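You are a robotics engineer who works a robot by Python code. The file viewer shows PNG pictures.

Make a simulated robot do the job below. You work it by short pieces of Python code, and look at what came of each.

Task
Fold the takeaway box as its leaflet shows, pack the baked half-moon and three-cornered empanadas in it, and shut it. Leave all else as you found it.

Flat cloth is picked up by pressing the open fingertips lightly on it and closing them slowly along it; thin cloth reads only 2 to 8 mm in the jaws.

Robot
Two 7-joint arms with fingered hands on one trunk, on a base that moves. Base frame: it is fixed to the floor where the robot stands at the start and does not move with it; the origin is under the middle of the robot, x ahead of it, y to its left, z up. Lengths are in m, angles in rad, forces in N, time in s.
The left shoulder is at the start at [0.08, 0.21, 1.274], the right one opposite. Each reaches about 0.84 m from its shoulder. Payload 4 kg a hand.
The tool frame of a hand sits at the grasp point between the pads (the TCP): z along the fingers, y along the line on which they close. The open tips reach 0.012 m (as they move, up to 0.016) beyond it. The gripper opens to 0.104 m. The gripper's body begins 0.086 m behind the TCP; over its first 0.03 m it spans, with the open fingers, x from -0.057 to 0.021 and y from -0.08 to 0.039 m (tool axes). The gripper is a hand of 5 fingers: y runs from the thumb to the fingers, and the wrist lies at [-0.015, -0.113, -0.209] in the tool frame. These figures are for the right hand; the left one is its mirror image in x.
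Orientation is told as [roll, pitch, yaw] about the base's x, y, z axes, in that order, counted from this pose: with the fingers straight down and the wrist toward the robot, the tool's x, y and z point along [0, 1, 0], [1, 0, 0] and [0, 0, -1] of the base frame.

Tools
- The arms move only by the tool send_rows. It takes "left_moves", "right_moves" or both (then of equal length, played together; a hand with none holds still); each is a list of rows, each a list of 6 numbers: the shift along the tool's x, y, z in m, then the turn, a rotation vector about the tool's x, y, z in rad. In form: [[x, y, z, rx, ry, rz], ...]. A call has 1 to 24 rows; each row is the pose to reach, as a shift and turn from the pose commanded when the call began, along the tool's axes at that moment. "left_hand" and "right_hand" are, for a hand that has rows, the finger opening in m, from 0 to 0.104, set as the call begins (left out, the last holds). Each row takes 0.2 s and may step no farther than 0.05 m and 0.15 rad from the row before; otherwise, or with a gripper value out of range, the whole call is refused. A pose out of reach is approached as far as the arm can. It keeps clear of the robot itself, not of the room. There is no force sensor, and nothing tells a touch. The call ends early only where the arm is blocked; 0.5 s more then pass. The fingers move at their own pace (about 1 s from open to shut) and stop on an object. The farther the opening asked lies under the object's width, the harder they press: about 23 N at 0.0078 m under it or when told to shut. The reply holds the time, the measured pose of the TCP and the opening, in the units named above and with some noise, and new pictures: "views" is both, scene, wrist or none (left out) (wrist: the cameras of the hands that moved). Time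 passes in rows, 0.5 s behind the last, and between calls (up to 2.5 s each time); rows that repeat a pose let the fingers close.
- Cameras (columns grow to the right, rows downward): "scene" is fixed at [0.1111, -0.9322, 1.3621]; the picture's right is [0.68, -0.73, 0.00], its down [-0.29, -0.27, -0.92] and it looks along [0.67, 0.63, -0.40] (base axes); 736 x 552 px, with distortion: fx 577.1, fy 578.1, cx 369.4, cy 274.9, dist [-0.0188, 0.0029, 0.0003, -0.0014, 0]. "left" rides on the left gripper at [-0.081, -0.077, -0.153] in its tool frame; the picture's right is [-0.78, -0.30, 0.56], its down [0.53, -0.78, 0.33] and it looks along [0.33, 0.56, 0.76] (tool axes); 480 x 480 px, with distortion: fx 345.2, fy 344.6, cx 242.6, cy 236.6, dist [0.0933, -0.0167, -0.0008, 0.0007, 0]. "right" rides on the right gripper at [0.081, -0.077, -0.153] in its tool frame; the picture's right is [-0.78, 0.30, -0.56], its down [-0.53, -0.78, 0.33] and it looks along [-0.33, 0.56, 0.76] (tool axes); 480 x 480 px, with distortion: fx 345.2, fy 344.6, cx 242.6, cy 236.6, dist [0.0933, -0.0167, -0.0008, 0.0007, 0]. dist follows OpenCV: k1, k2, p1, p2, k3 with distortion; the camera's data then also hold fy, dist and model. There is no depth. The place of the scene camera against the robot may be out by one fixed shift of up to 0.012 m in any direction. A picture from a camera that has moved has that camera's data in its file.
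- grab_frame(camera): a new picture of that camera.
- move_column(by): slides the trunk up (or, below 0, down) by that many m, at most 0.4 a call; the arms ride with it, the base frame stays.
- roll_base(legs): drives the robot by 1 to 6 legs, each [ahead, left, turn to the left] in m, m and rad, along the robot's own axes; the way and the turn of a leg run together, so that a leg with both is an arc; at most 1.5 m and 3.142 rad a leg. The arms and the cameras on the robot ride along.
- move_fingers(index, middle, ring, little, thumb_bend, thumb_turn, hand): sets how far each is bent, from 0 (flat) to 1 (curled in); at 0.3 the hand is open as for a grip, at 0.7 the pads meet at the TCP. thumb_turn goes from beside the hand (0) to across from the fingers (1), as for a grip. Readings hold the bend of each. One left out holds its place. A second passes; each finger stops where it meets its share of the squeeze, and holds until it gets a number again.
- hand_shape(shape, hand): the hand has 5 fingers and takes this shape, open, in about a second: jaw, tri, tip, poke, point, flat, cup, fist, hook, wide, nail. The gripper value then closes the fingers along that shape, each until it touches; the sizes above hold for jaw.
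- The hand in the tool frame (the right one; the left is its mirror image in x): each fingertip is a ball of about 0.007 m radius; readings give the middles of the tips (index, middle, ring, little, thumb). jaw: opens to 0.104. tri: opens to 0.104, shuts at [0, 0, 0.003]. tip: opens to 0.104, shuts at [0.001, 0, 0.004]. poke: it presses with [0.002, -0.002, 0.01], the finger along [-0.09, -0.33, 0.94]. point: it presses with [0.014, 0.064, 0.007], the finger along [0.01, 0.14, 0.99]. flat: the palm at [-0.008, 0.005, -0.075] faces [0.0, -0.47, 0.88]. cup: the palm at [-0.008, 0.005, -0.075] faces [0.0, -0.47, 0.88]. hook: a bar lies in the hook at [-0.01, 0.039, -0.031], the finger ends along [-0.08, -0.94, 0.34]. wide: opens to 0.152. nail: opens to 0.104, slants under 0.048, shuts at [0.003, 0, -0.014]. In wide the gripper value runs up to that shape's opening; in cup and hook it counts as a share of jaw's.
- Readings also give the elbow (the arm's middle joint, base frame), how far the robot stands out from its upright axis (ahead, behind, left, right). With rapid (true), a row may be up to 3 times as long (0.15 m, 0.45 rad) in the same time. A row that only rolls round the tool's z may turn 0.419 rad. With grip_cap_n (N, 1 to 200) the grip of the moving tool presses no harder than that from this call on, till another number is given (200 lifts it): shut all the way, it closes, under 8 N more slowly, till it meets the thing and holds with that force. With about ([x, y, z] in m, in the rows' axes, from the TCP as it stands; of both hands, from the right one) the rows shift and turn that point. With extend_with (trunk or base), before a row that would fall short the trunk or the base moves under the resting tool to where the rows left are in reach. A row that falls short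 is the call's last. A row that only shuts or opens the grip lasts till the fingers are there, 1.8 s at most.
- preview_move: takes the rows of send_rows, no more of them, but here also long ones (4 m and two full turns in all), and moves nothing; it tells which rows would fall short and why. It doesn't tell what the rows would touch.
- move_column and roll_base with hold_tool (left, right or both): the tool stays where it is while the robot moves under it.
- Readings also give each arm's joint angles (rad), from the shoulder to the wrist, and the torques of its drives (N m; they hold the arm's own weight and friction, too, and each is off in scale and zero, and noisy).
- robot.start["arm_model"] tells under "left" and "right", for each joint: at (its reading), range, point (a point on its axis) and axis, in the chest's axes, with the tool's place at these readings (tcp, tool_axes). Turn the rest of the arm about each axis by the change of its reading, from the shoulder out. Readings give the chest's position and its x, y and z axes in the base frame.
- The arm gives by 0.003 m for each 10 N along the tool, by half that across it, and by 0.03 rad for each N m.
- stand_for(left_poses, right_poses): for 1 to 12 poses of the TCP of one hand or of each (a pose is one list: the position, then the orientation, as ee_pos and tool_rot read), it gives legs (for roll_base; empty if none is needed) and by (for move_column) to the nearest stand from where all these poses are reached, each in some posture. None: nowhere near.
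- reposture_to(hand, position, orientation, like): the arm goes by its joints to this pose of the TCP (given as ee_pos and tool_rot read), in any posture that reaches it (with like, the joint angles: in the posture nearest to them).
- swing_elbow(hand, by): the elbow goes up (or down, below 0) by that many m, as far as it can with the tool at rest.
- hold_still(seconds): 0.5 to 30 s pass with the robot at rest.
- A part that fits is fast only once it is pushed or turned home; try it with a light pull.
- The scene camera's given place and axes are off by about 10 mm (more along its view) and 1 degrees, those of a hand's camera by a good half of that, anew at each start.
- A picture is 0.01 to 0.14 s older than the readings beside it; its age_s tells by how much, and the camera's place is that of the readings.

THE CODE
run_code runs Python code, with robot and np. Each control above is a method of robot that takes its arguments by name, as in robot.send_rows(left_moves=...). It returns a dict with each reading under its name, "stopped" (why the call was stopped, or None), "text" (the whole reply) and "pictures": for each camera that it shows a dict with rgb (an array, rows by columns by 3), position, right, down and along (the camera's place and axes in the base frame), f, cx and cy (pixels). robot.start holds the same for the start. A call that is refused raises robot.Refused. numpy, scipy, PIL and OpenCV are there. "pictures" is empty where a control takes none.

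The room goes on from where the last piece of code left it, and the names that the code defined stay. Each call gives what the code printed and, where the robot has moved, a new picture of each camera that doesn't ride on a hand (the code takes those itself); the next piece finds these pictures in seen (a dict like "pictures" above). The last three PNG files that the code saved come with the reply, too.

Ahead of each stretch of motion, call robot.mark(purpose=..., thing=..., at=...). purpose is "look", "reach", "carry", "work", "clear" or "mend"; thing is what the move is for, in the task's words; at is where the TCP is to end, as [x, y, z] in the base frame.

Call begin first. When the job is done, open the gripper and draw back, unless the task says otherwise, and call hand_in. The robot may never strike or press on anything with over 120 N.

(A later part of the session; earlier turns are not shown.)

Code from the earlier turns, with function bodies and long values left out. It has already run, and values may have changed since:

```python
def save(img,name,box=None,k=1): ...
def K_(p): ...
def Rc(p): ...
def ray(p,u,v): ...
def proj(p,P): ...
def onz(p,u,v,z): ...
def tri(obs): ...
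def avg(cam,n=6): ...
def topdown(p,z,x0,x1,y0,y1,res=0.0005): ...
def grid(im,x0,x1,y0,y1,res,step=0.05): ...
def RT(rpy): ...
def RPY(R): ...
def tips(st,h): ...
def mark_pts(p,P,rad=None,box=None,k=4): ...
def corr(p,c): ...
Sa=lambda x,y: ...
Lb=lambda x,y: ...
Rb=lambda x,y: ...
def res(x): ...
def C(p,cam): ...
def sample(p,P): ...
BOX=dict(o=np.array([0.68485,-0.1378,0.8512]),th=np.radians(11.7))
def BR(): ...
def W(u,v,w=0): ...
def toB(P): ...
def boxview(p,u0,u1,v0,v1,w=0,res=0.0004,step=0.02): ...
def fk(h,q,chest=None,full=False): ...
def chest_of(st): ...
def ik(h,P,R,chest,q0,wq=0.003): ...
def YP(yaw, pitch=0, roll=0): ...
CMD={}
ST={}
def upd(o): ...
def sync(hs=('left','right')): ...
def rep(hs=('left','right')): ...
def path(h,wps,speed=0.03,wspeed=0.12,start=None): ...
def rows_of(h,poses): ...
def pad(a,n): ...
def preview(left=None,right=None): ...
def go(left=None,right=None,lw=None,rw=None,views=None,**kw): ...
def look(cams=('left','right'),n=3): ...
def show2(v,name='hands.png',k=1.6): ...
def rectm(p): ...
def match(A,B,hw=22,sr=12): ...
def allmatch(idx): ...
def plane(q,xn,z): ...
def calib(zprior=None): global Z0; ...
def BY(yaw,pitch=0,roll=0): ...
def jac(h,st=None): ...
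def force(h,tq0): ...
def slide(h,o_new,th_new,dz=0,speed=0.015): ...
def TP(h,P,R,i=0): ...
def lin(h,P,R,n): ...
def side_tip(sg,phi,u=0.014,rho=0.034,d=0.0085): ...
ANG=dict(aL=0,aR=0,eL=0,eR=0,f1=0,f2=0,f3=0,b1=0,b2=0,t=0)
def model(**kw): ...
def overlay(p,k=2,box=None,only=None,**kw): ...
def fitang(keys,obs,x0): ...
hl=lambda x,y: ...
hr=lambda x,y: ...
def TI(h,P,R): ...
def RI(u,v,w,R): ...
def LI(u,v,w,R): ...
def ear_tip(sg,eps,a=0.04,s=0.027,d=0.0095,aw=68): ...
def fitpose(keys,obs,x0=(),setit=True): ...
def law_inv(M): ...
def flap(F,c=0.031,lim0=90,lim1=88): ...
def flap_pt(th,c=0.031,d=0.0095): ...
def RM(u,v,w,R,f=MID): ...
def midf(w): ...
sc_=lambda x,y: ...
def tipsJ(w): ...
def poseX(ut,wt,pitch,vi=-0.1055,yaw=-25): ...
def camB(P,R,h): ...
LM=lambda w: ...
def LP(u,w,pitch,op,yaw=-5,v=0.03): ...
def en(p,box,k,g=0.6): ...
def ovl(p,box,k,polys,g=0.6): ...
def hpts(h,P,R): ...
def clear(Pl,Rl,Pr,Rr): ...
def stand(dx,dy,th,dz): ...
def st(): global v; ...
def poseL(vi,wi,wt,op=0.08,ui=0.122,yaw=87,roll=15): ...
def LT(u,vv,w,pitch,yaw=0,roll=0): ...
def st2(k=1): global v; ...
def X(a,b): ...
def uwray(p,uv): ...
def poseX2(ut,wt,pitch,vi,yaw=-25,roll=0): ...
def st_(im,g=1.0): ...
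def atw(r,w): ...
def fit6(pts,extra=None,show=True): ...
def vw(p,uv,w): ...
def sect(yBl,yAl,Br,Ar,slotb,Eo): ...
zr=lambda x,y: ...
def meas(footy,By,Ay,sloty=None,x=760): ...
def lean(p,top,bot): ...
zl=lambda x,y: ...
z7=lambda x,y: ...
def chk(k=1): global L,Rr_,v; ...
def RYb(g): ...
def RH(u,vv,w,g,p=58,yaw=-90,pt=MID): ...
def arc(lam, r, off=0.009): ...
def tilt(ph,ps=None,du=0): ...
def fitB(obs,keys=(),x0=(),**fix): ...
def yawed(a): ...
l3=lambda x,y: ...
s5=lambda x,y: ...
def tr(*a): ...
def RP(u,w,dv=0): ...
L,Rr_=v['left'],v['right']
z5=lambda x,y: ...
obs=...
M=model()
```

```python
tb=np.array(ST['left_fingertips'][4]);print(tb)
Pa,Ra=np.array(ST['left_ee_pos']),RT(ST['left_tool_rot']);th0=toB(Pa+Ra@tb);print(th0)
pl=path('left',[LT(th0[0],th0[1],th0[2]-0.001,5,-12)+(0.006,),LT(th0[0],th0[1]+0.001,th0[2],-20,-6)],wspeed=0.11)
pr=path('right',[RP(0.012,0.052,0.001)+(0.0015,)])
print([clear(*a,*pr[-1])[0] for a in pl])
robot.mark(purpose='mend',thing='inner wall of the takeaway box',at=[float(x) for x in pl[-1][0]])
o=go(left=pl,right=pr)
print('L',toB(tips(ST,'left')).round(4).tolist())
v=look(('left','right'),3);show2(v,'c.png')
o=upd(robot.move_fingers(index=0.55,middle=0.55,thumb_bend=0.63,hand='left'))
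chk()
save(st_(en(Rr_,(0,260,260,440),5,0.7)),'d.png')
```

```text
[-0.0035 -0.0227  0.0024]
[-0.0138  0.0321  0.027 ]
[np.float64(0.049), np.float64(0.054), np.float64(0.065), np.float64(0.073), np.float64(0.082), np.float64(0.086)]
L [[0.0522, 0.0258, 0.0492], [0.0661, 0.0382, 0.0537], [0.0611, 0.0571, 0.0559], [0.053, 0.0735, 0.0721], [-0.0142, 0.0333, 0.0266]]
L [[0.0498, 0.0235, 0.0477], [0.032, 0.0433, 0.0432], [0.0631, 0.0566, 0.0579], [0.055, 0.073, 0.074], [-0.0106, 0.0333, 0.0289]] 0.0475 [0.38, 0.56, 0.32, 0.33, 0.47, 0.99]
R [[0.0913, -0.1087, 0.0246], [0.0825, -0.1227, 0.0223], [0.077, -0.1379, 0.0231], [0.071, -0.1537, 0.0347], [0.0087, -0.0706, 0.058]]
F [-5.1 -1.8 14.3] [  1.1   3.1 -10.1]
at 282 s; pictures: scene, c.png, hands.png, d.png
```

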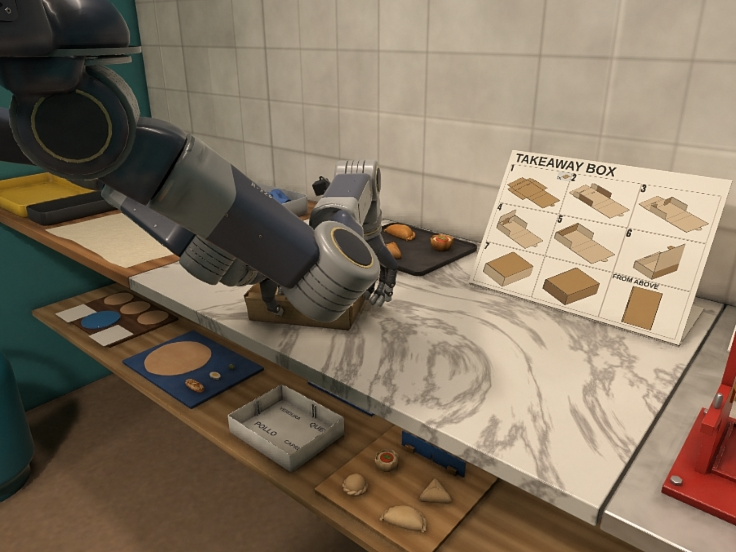

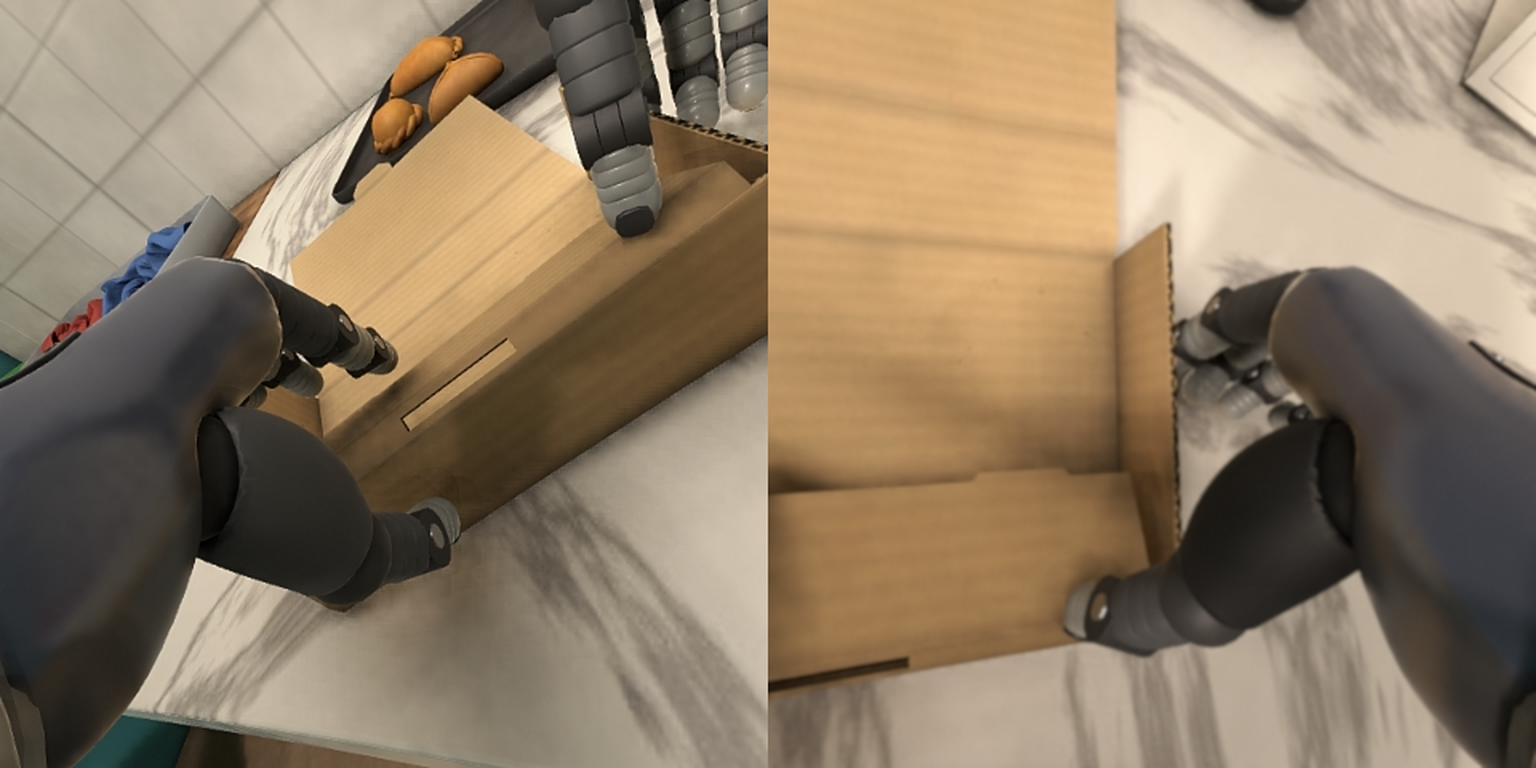

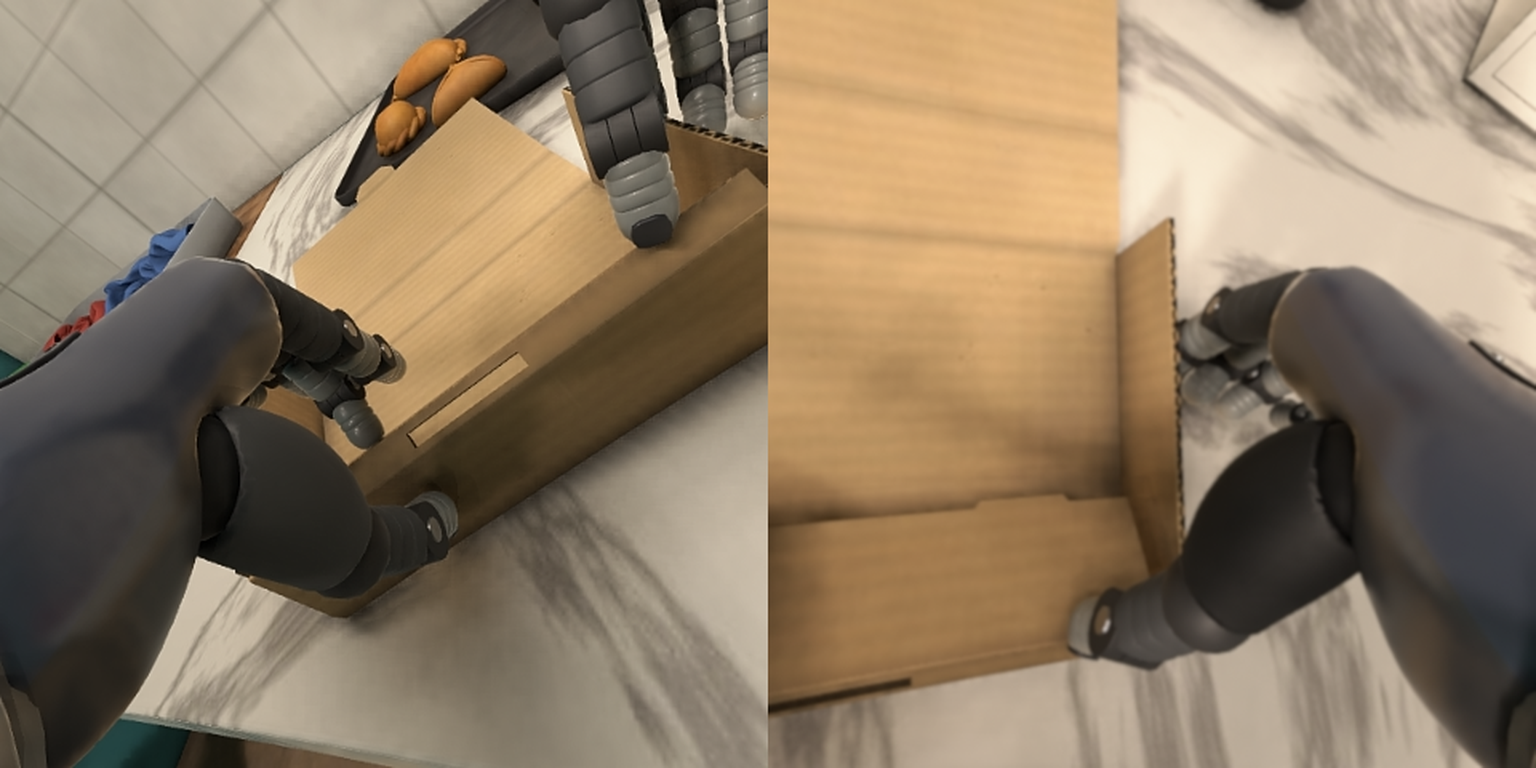

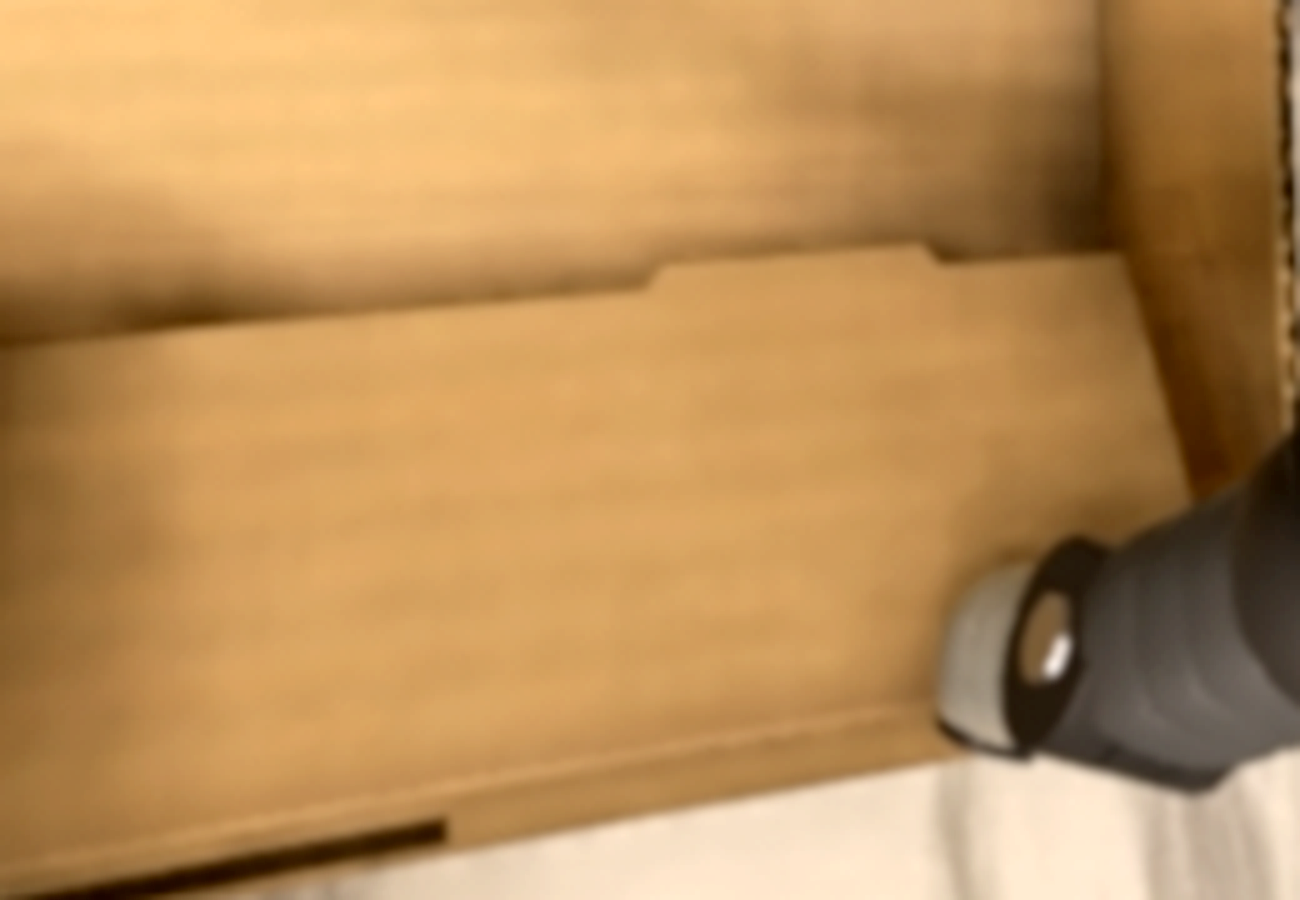

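```python
obs=[(L,'lid',3,hl(293,264)),(L,'lid',2,hl(473,97)),(L,'inner',1,hl(749,167)),(L,'front',0,hl(346,617)),(L,'wallR',2,hl(565,88)),
(Rr_,'base',2,hr(1116,256)),(Rr_,'wallR',2,hr(1170,219)),(Rr_,'inner',2,z5(1122,252))]
def lineobs(p,uv,uv2): pass
print('B',X(uwray(L,hl(560,312)),uwray(Rr_,z5(700,748))),'A',X(uwray(L,hl(560,340)),uwray(Rr_,z5(700,805))))
fitpose(['aR','b1','f2','f3'],obs,[80,4,55,75],setit=True)
save(np.hstack([overlay(L,1.6),overlay(Rr_,1.6)]),'c.png')
M=model();print({k:M[k].round(3).tolist() for k in ('front','inner')})
print('L',toB(tips(ST,'left')).round(4).tolist());print('R',toB(tips(ST,'right')).round(4).tolist());rep()
save(st_(en(L,(140,40,480,400),4,0.7)),'d.png')
```

```text
B [0.0037 0.0532] A [-0.0024  0.0498]
o [ 0.7221 -0.1692  0.8519] th 30.67 {'aR': np.float64(81.6), 'b1': np.float64(4.3), 'f2': np.float64(62.9), 'f3': np.float64(69.6)} [-1.   1.  -0.5  0.3  0.7  3.5 -2.5  0.1 -1.9 -0.9  1.1 -1.6  1.3 -2.   4.6  1.9]
{'front': [[0.0, 0.098, 0.0], [0.0, -0.098, 0.0], [-0.006, -0.098, 0.049], [-0.006, 0.098, 0.049]], 'inner': [[0.002, 0.092, 0.054], [0.002, -0.092, 0.054], [0.04, -0.092, 0.026], [0.04, 0.092, 0.026]]}
L [[0.0498, 0.0237, 0.0477], [0.032, 0.0435, 0.0432], [0.0632, 0.0568, 0.0579], [0.0551, 0.0732, 0.074], [-0.0105, 0.0336, 0.0289]]
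R [[0.091, -0.1086, 0.0246], [0.0821, -0.1226, 0.0223], [0.0765, -0.1378, 0.0231], [0.0705, -0.1536, 0.0347], [0.0084, -0.0703, 0.058]]
left pos [ 0.7094 -0.1357  0.8904] box [0.0062 0.0353 0.0385] err mm [-1.   0.   1.5] rot err [-0.001 -0.005 -0.004] w 0.0475 
   bend [0.38, 0.56, 0.32, 0.33, 0.47, 0.99] q [-0.37, 1.157, -1.861, 1.175, 0.316, -1.539, 2.042] tq [-1.77, 11.58, 3.73, 1.94, -0.31, 0.0, 0.0]
right pos [ 0.8133 -0.2231  0.896 ] box [ 0.051  -0.0929  0.0441] err mm [0.2 0.8 5.8] rot err [0.006 0.015 0.005] w 0.0802 
   bend [0.39, 0.39, 0.39, 0.4, 0.39, 0.99] q [0.792, 0.935, -1.227, 1.258, 0.801, -1.342, 0.66] tq [-0.46, 7.92, 1.46, 1.49, -0.98, 1.03, -0.19]
at 282 s; pictures: c.png, d.png
```

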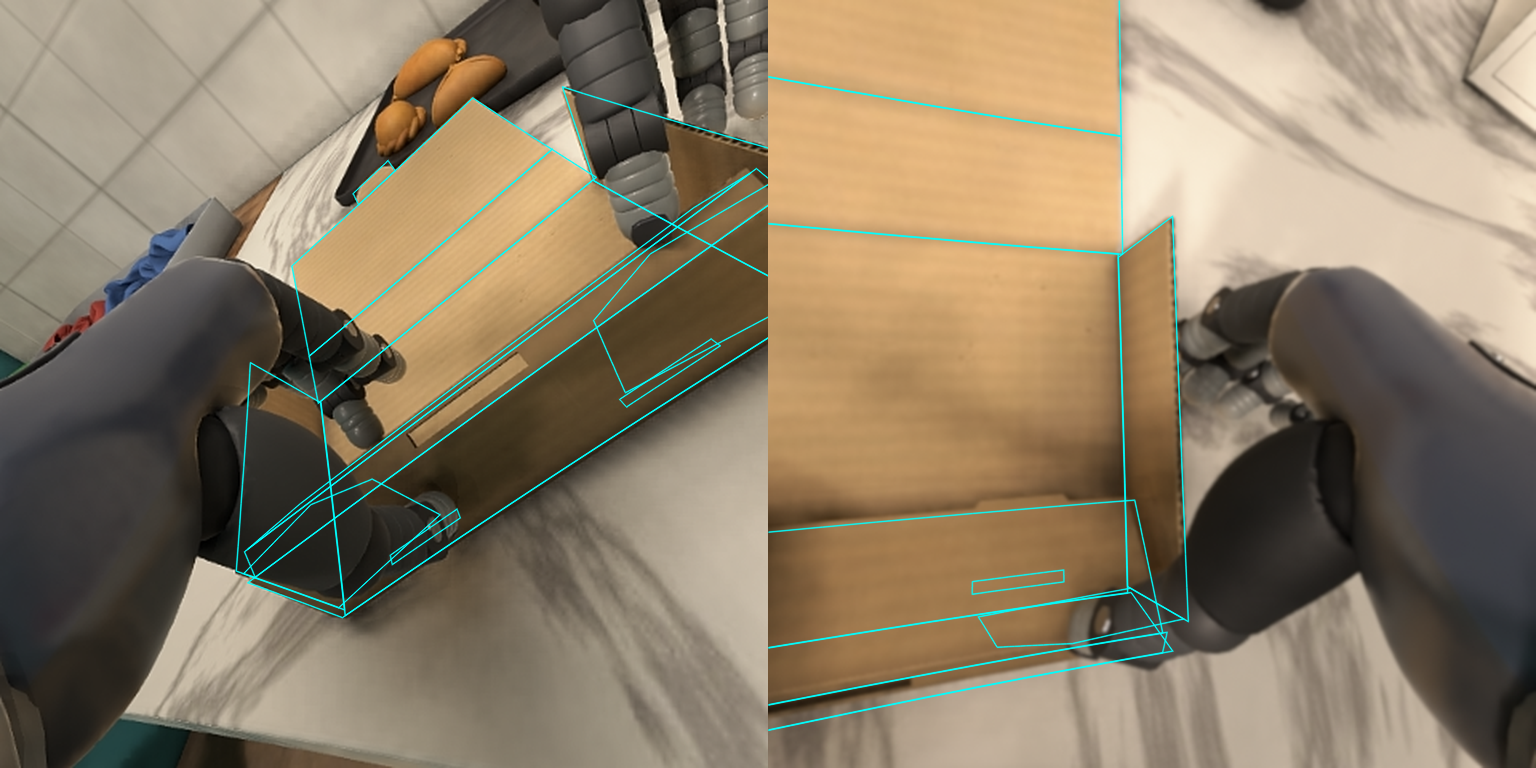

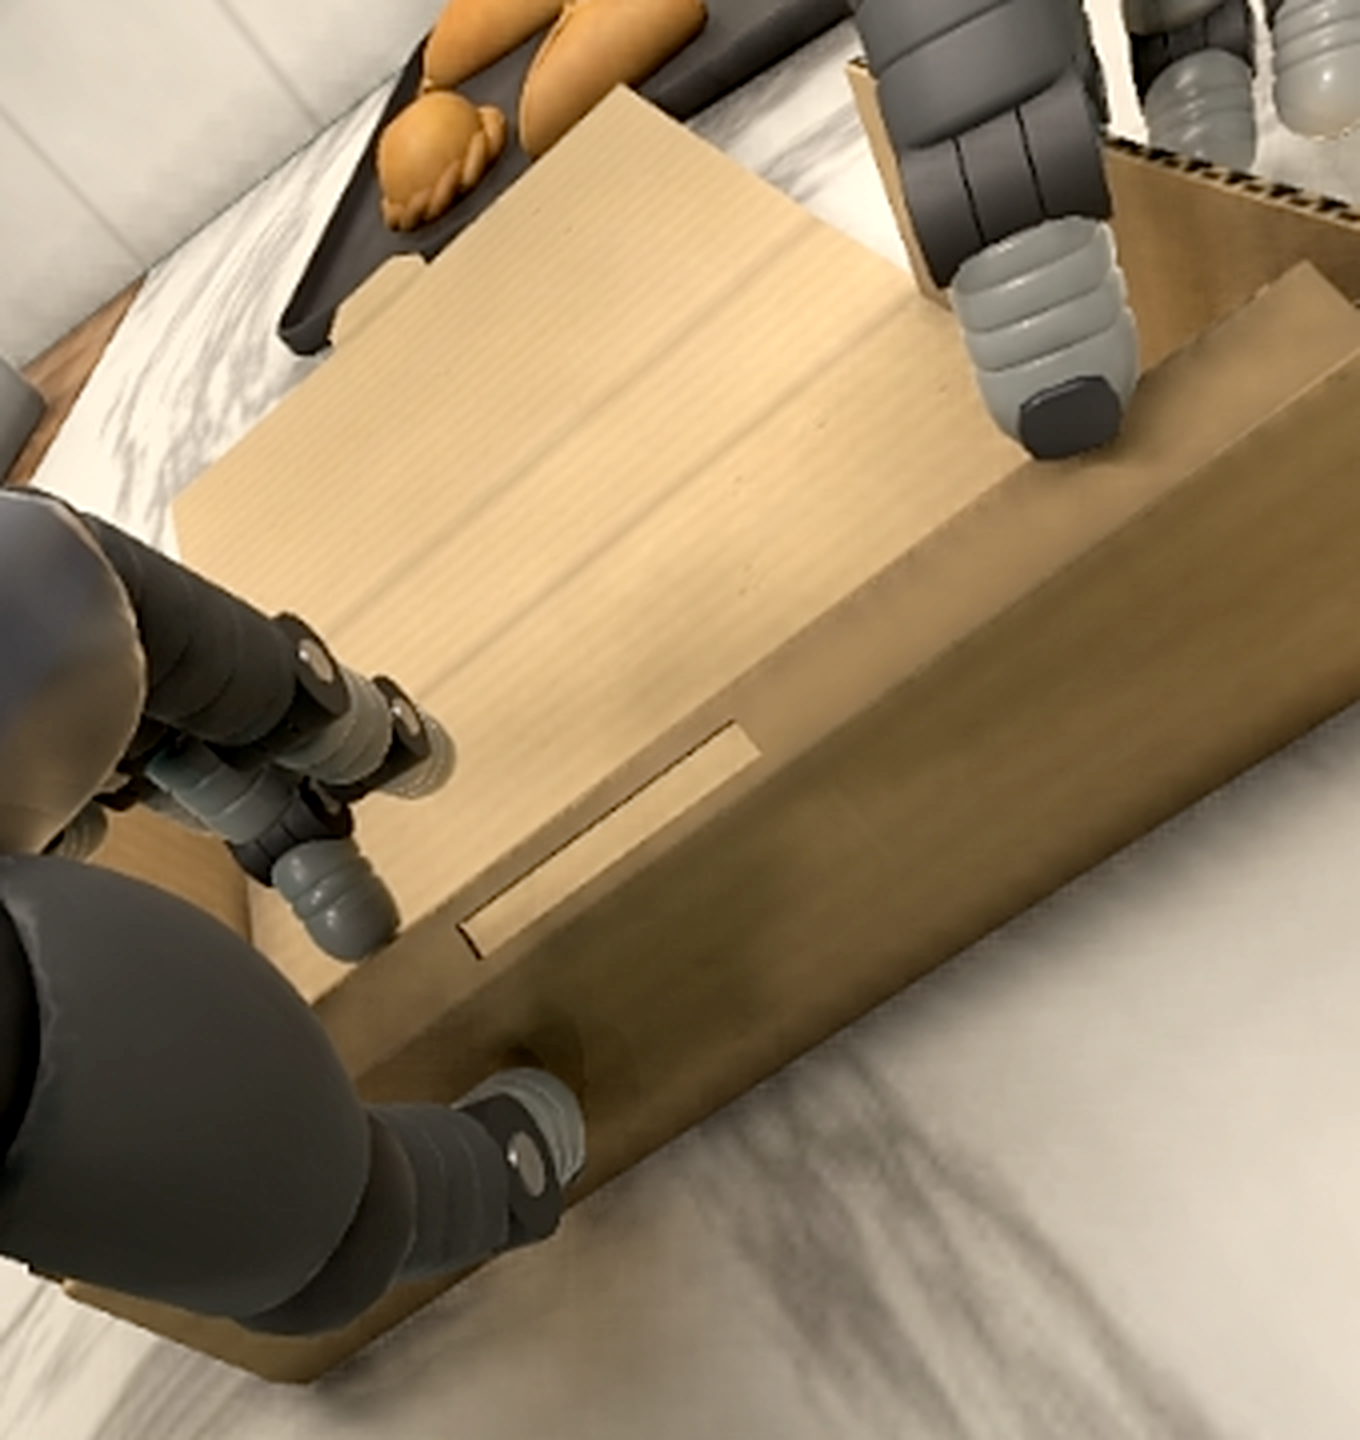

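```python
o=upd(robot.move_fingers(index=0.56,hand='left'))
print('L',toB(tips(ST,'left')).round(4).tolist(),ST['left_bend'],ST['left_fingertips'])
tb=np.array(ST['left_fingertips'][4]);th0=toB(tips(ST,'left')[4])
end=LT(th0[0]+0.001,th0[1],0.024,11,-4)
print(toB(end[0]),toB(end[0]+np.array(ST['left_fingertips'])@end[1].T).round(4),clear(*end,*CMD['right']))
```

```text
L [[0.0463, 0.0248, 0.0457], [0.0327, 0.0425, 0.0439], [0.0631, 0.0569, 0.0573], [0.055, 0.0733, 0.0735], [-0.0092, 0.033, 0.0293]] [0.39, 0.56, 0.32, 0.33, 0.52, 0.99] [[-0.0061, 0.0413, 0.0071], [0.01, 0.0262, 0.0034], [0.0276, 0.0577, 0.0005], [0.043, 0.054, -0.0181], [-0.0041, -0.017, 0.0032]]
[0.0093 0.0358 0.0239] [[ 0.048   0.027   0.009 ]
 [ 0.035   0.0441  0.0156]
 [ 0.0676  0.0594  0.0124]
 [ 0.0686  0.0748  0.0314]
 [-0.0082  0.033   0.024 ]] (np.float64(0.031), 0, 3)
at 283 s; pictures: scene
```

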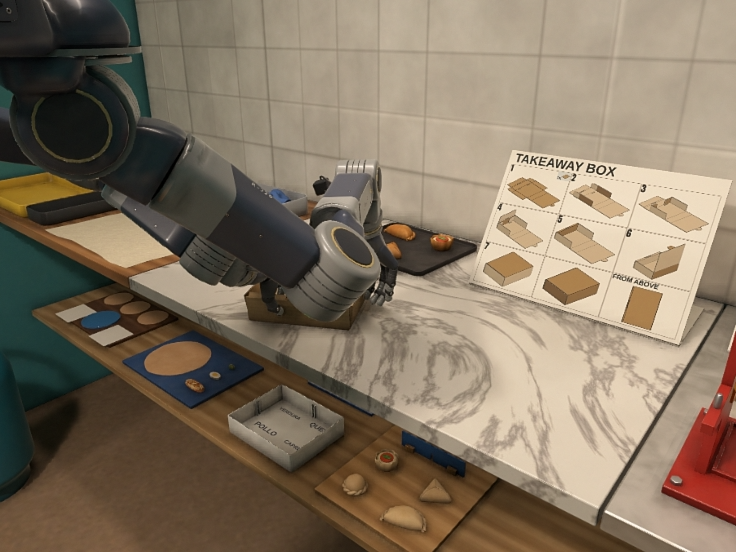

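```python
end=LT(th0[0],th0[1],0.024,10,-4)
pl=path('left',[end],wspeed=0.07)
pr=path('right',[RP(0.0145,0.049,0.001)+(0.0005,)])
robot.mark(purpose='work',thing='inner wall of the takeaway box',at=[float(x) for x in end[0]])
o=go(left=pl,right=pr)
tql=np.array(ST['left_joint torques'])
chk();print(ST['left_fingertips'])
save(st_(en(Rr_,(0,280,260,460),5,0.7)),'d.png')
```

```text
L [[0.0493, 0.0249, 0.0151], [0.038, 0.043, 0.0201], [0.0679, 0.0575, 0.019], [0.0683, 0.073, 0.0378], [-0.0088, 0.0321, 0.0296]] 0.0459 [0.39, 0.53, 0.32, 0.33, 0.6, 0.99]
R [[0.0941, -0.1093, 0.0249], [0.0853, -0.1233, 0.0226], [0.0797, -0.1386, 0.0233], [0.0742, -0.1564, 0.0348], [0.0128, -0.0694, 0.0593]]
F [-3.7 -2.1 18.2] [-0. -0. -0.]
[[-0.0061, 0.0424, 0.0072], [0.0111, 0.0292, 0.0042], [0.0276, 0.0577, 0.0005], [0.043, 0.054, -0.0181], [-0.0031, -0.0177, 0.0023]]
at 286 s; pictures: scene, hands.png, d.png
```

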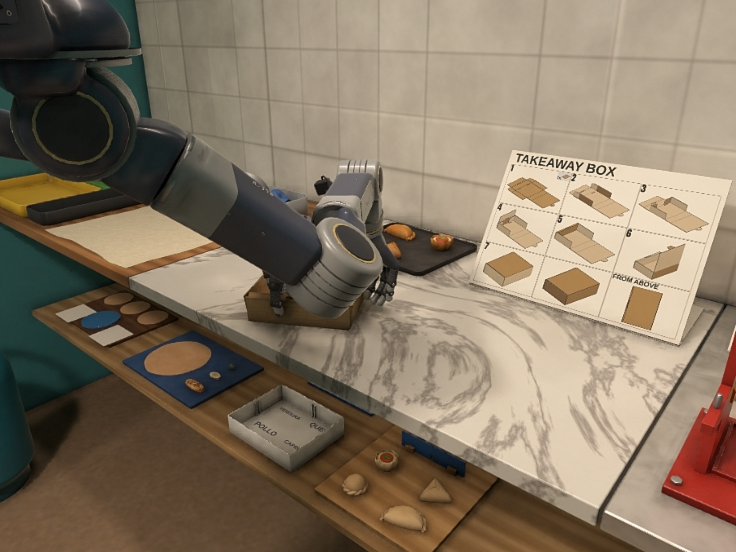

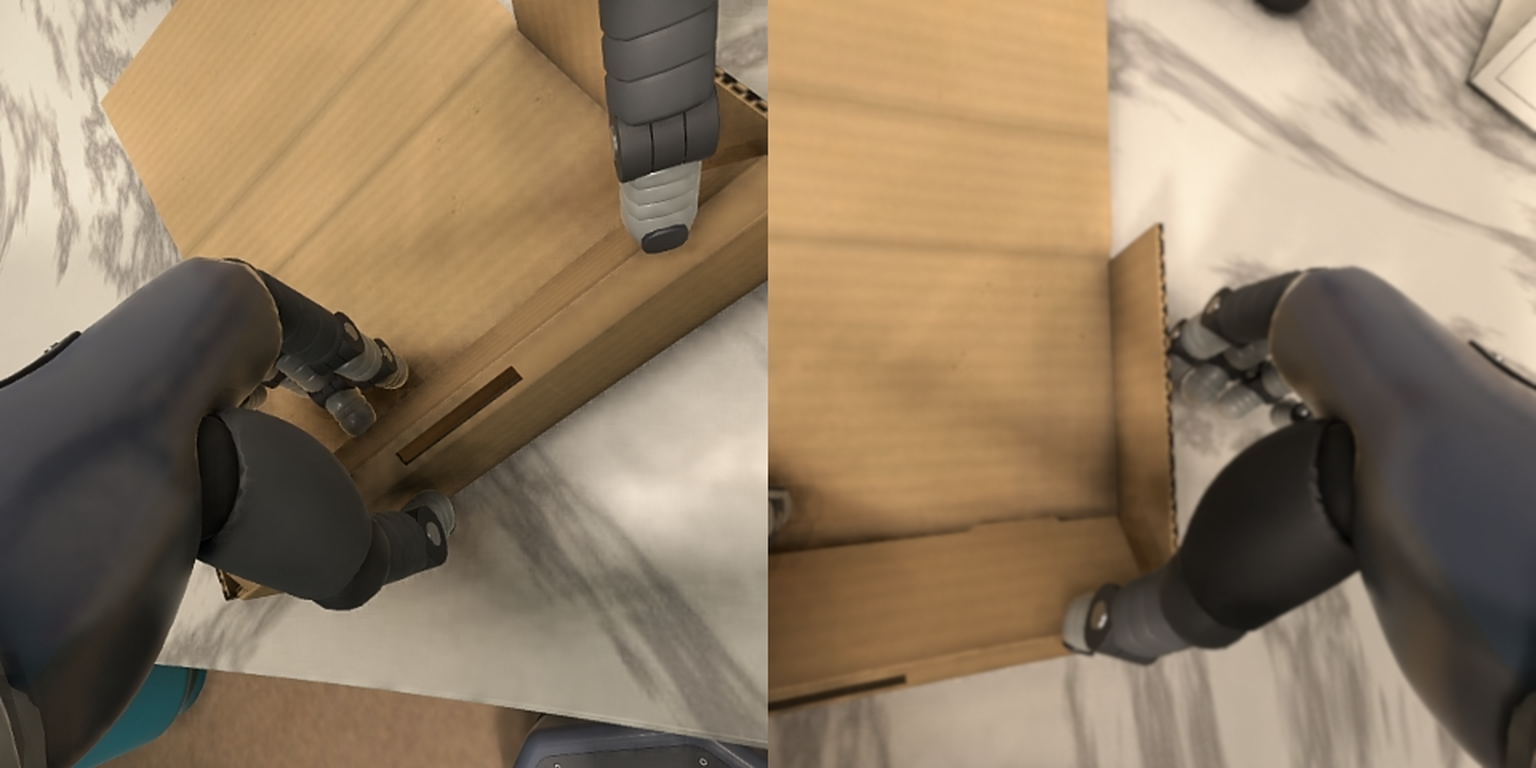

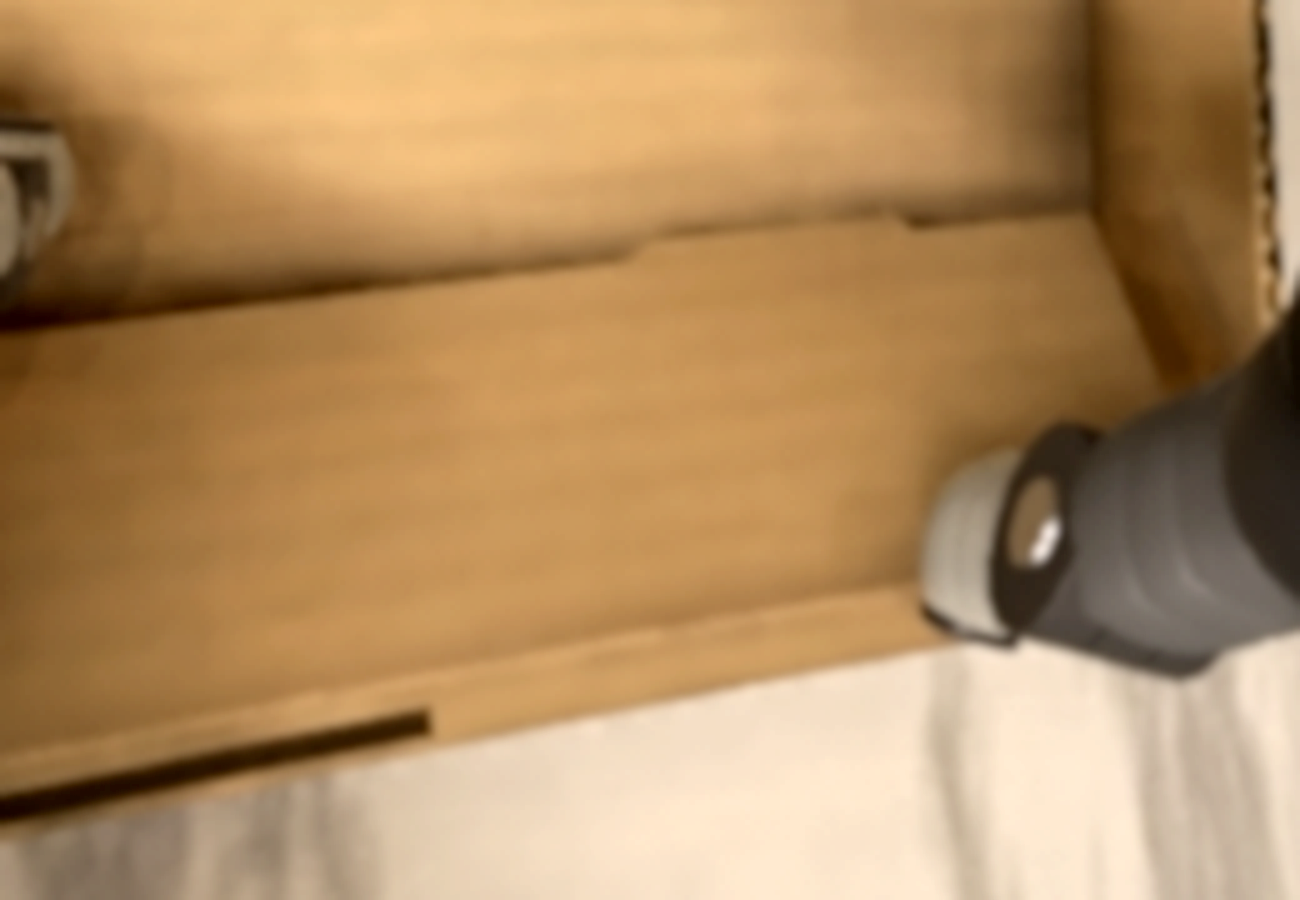

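```python
print(BOX, ANG)
chk()
```

```text
{'o': array([ 0.7221, -0.1692,  0.8519]), 'th': np.float64(0.5352545295170735)} {'aL': np.float64(81.21631391574995), 'aR': np.float64(81.56319650613894), 'eL': 91, 'eR': 90, 'f1': np.float64(83.17336897589212), 'f2': np.float64(62.945036950357874), 'f3': np.float64(69.64090949254268), 'b1': np.float64(4.3485829519383), 'b2': 0, 't': 0}
L [[0.0493, 0.0249, 0.0151], [0.038, 0.043, 0.0201], [0.0679, 0.0575, 0.019], [0.0683, 0.073, 0.0378], [-0.0088, 0.0321, 0.0296]] 0.0459 [0.39, 0.53, 0.32, 0.33, 0.6, 0.99]
R [[0.0941, -0.1093, 0.0249], [0.0853, -0.1233, 0.0226], [0.0797, -0.1386, 0.0233], [0.0742, -0.1564, 0.0348], [0.0128, -0.0694, 0.0593]]
F [-3.7 -2.1 18.2] [-0. -0. -0.]
at 286 s; pictures: hands.png, d.png
```

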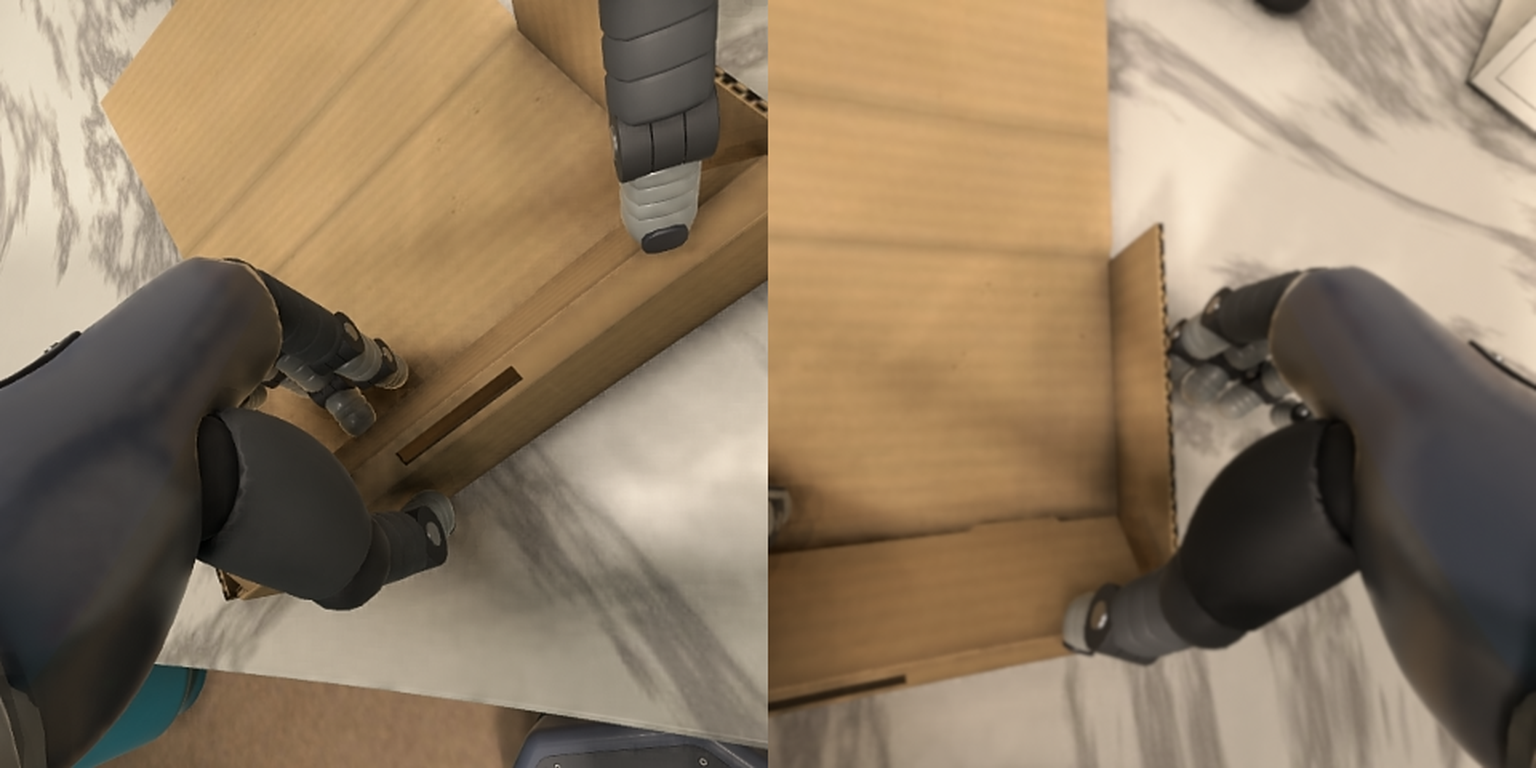

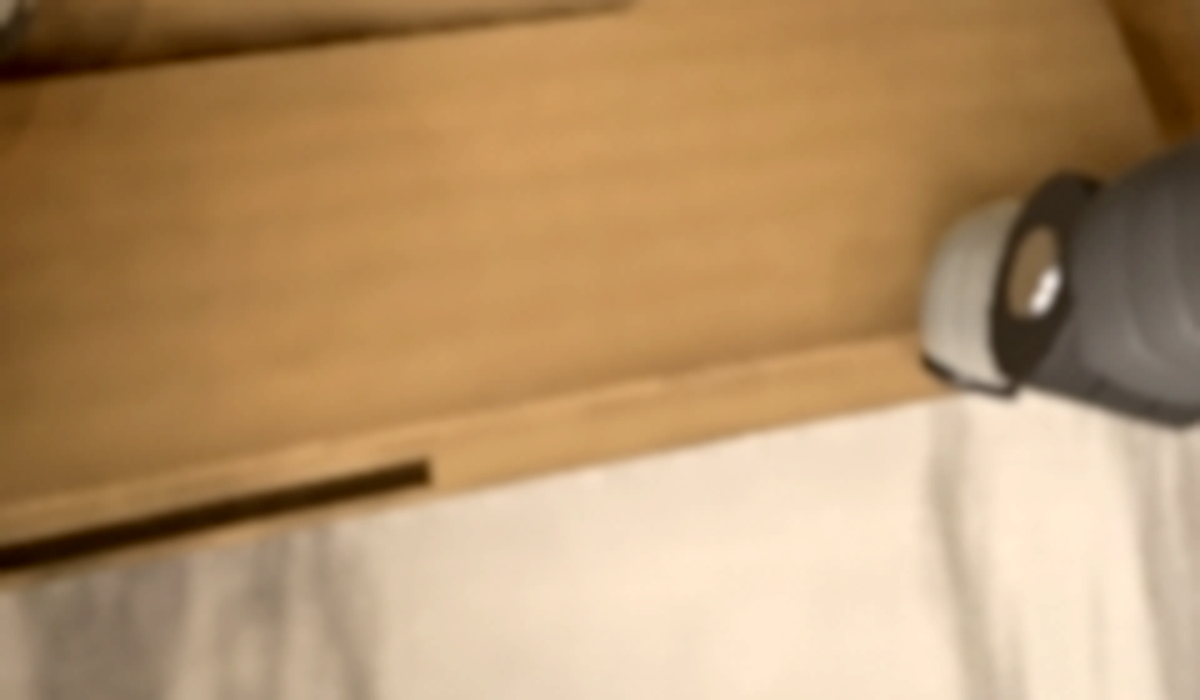

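```python
robot.mark(purpose='mend',thing='inner front wall of the takeaway box',at=CMD['left'][0].tolist())
o=upd(robot.move_fingers(index=0.34,hand='left'));print(ST['left_bend'])
o=upd(robot.move_fingers(index=0.57,middle=0.57,hand='left'));print(o['text'][:1500])
chk()
```

```text
[0.34, 0.57, 0.32, 0.33, 0.55, 0.99]
clock: 288.1
left_ee_pos: [0.7121, -0.1351, 0.8785]
left_tool_rot: [-0.006, 0.17, 0.462]
left_width: 0.04
left_shape: fingers
left_bend: [0.47, 0.56, 0.32, 0.33, 0.55, 0.99]
left_fingertips: [[-0.0069, 0.0352, 0.0075], [0.0128, 0.0251, 0.0043], [0.0276, 0.0577, 0.0005], [0.043, 0.054, -0.0181], [-0.0029, -0.0193, 0.003]]
left_joint angles: [-0.264, 1.194, -1.613, 1.035, 0.773, -1.346, 1.641]
left_joint torques: [-1.66, 10.77, 3.32, 2.15, 0.63, -0.17, -0.04]
left_elbow: [0.5073, 0.11, 1.1653]
right_ee_pos: [0.8161, -0.2205, 0.8959]
right_tool_rot: [0.148, 0.369, 0.022]
right_width: 0.0811
right_shape: wide
right_bend: [0.39, 0.39, 0.39, 0.4, 0.39, 0.99]
right_fingertips: [[0.0056, 0.0467, 0.0039], [-0.0111, 0.0468, 0.0039], [-0.0267, 0.049, -0.0001], [-0.0429, 0.0486, -0.0148], [0.0005, -0.05, 0.0035]]
right_joint angles: [0.784, 0.956, -1.236, 1.237, 0.829, -1.335, 0.656]
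right_joint torques: [-1.08, 6.4, 0.15, 0.35, -1.0, 0.81, -0.16]
right_elbow: [0.5473, -0.4474, 1.0975]
trunk travel left (down, up): [-0.65, 0.19]
robot x, y, heading: [0.2076, -0.1343, 0.278]
stands out: [0.636, 0.27, 0.288, 0.468]
chest position: [0.2113, -0.1359, 1.2752]
chest axes: [[0.9615, 0.2747, -0.0012], [-0.2747, 0.9615, 0.0007], [0.0013, -0.0004, 1.0]]
L [[0.0416, 0.0251, 0.0133], [0.0337, 0.0454, 0.018], [0.0674, 0.0578, 0.0162], [0.068, 0.0733, 0.035], [-0.0109, 0.033, 0.0269]] 0.04 [0.47, 0.56, 0.32, 0.33, 0.55, 0.99]
R [[0.0947, -0.1076, 0.0243], [0.0859, -0.1216, 0.022], [0.0803, -0.1368, 0.0227], [0.0749, -0.1546, 0.0342], [0.0135, -0.0677, 0.0589]]
F [-5.1 -2.3 18.9] [-0.7  0.7 -2.8]
at 288 s; pictures: scene, hands.png, d.png
```

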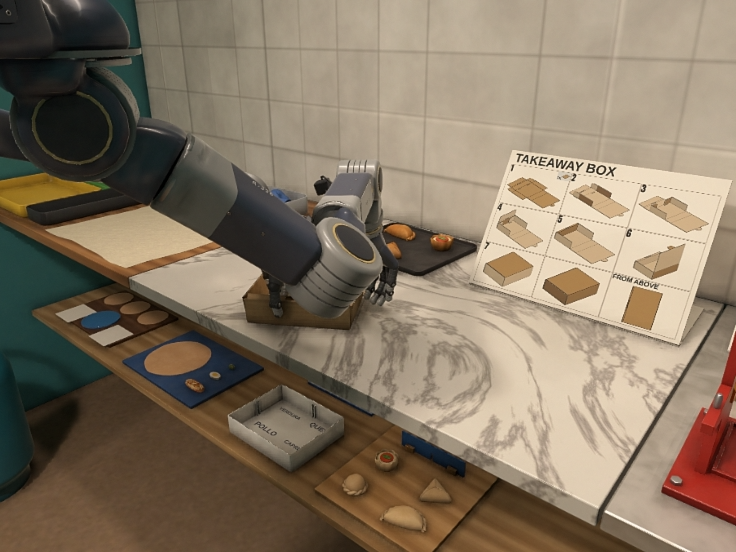

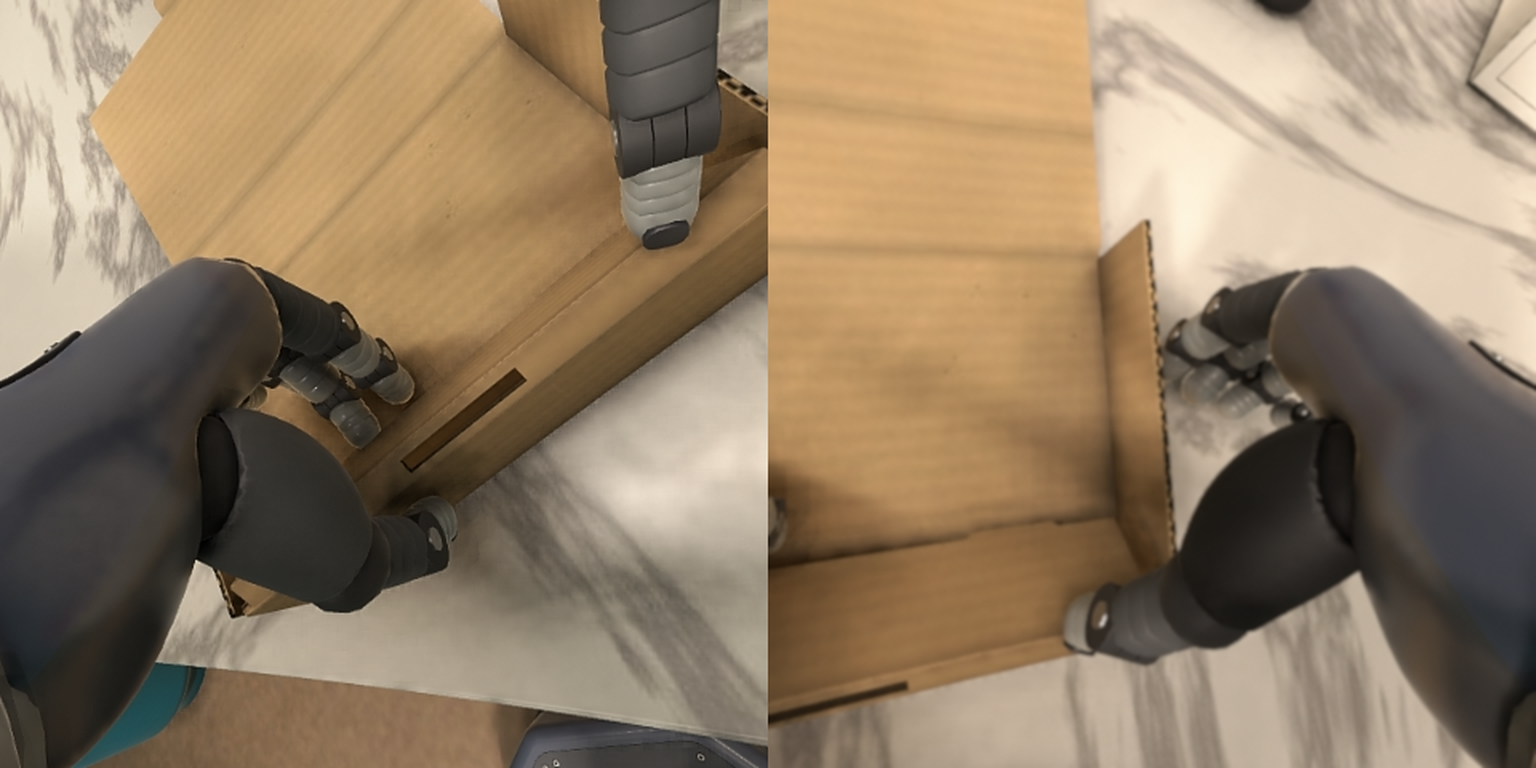

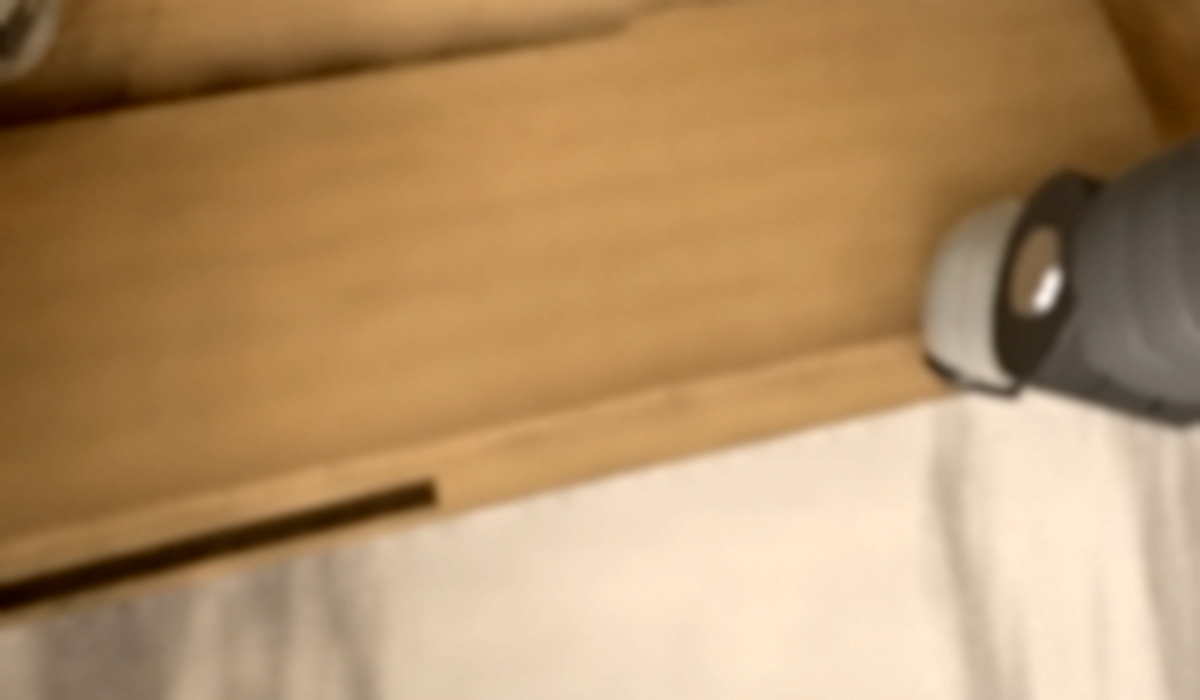

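```python
save(en(L,(280,0,480,200),5,0.7),'a.png') if False else None
save(st_(en(L,(300,0,480,200),5,0.7)),'a.png')
save(st_(en(Rr_,(100,260,300,440),5,0.7)),'b.png')
save(st_(en(L,(110,200,340,400),5,0.7)),'c.png')
```

```text
at 288 s; pictures: a.png, b.png, c.png
```

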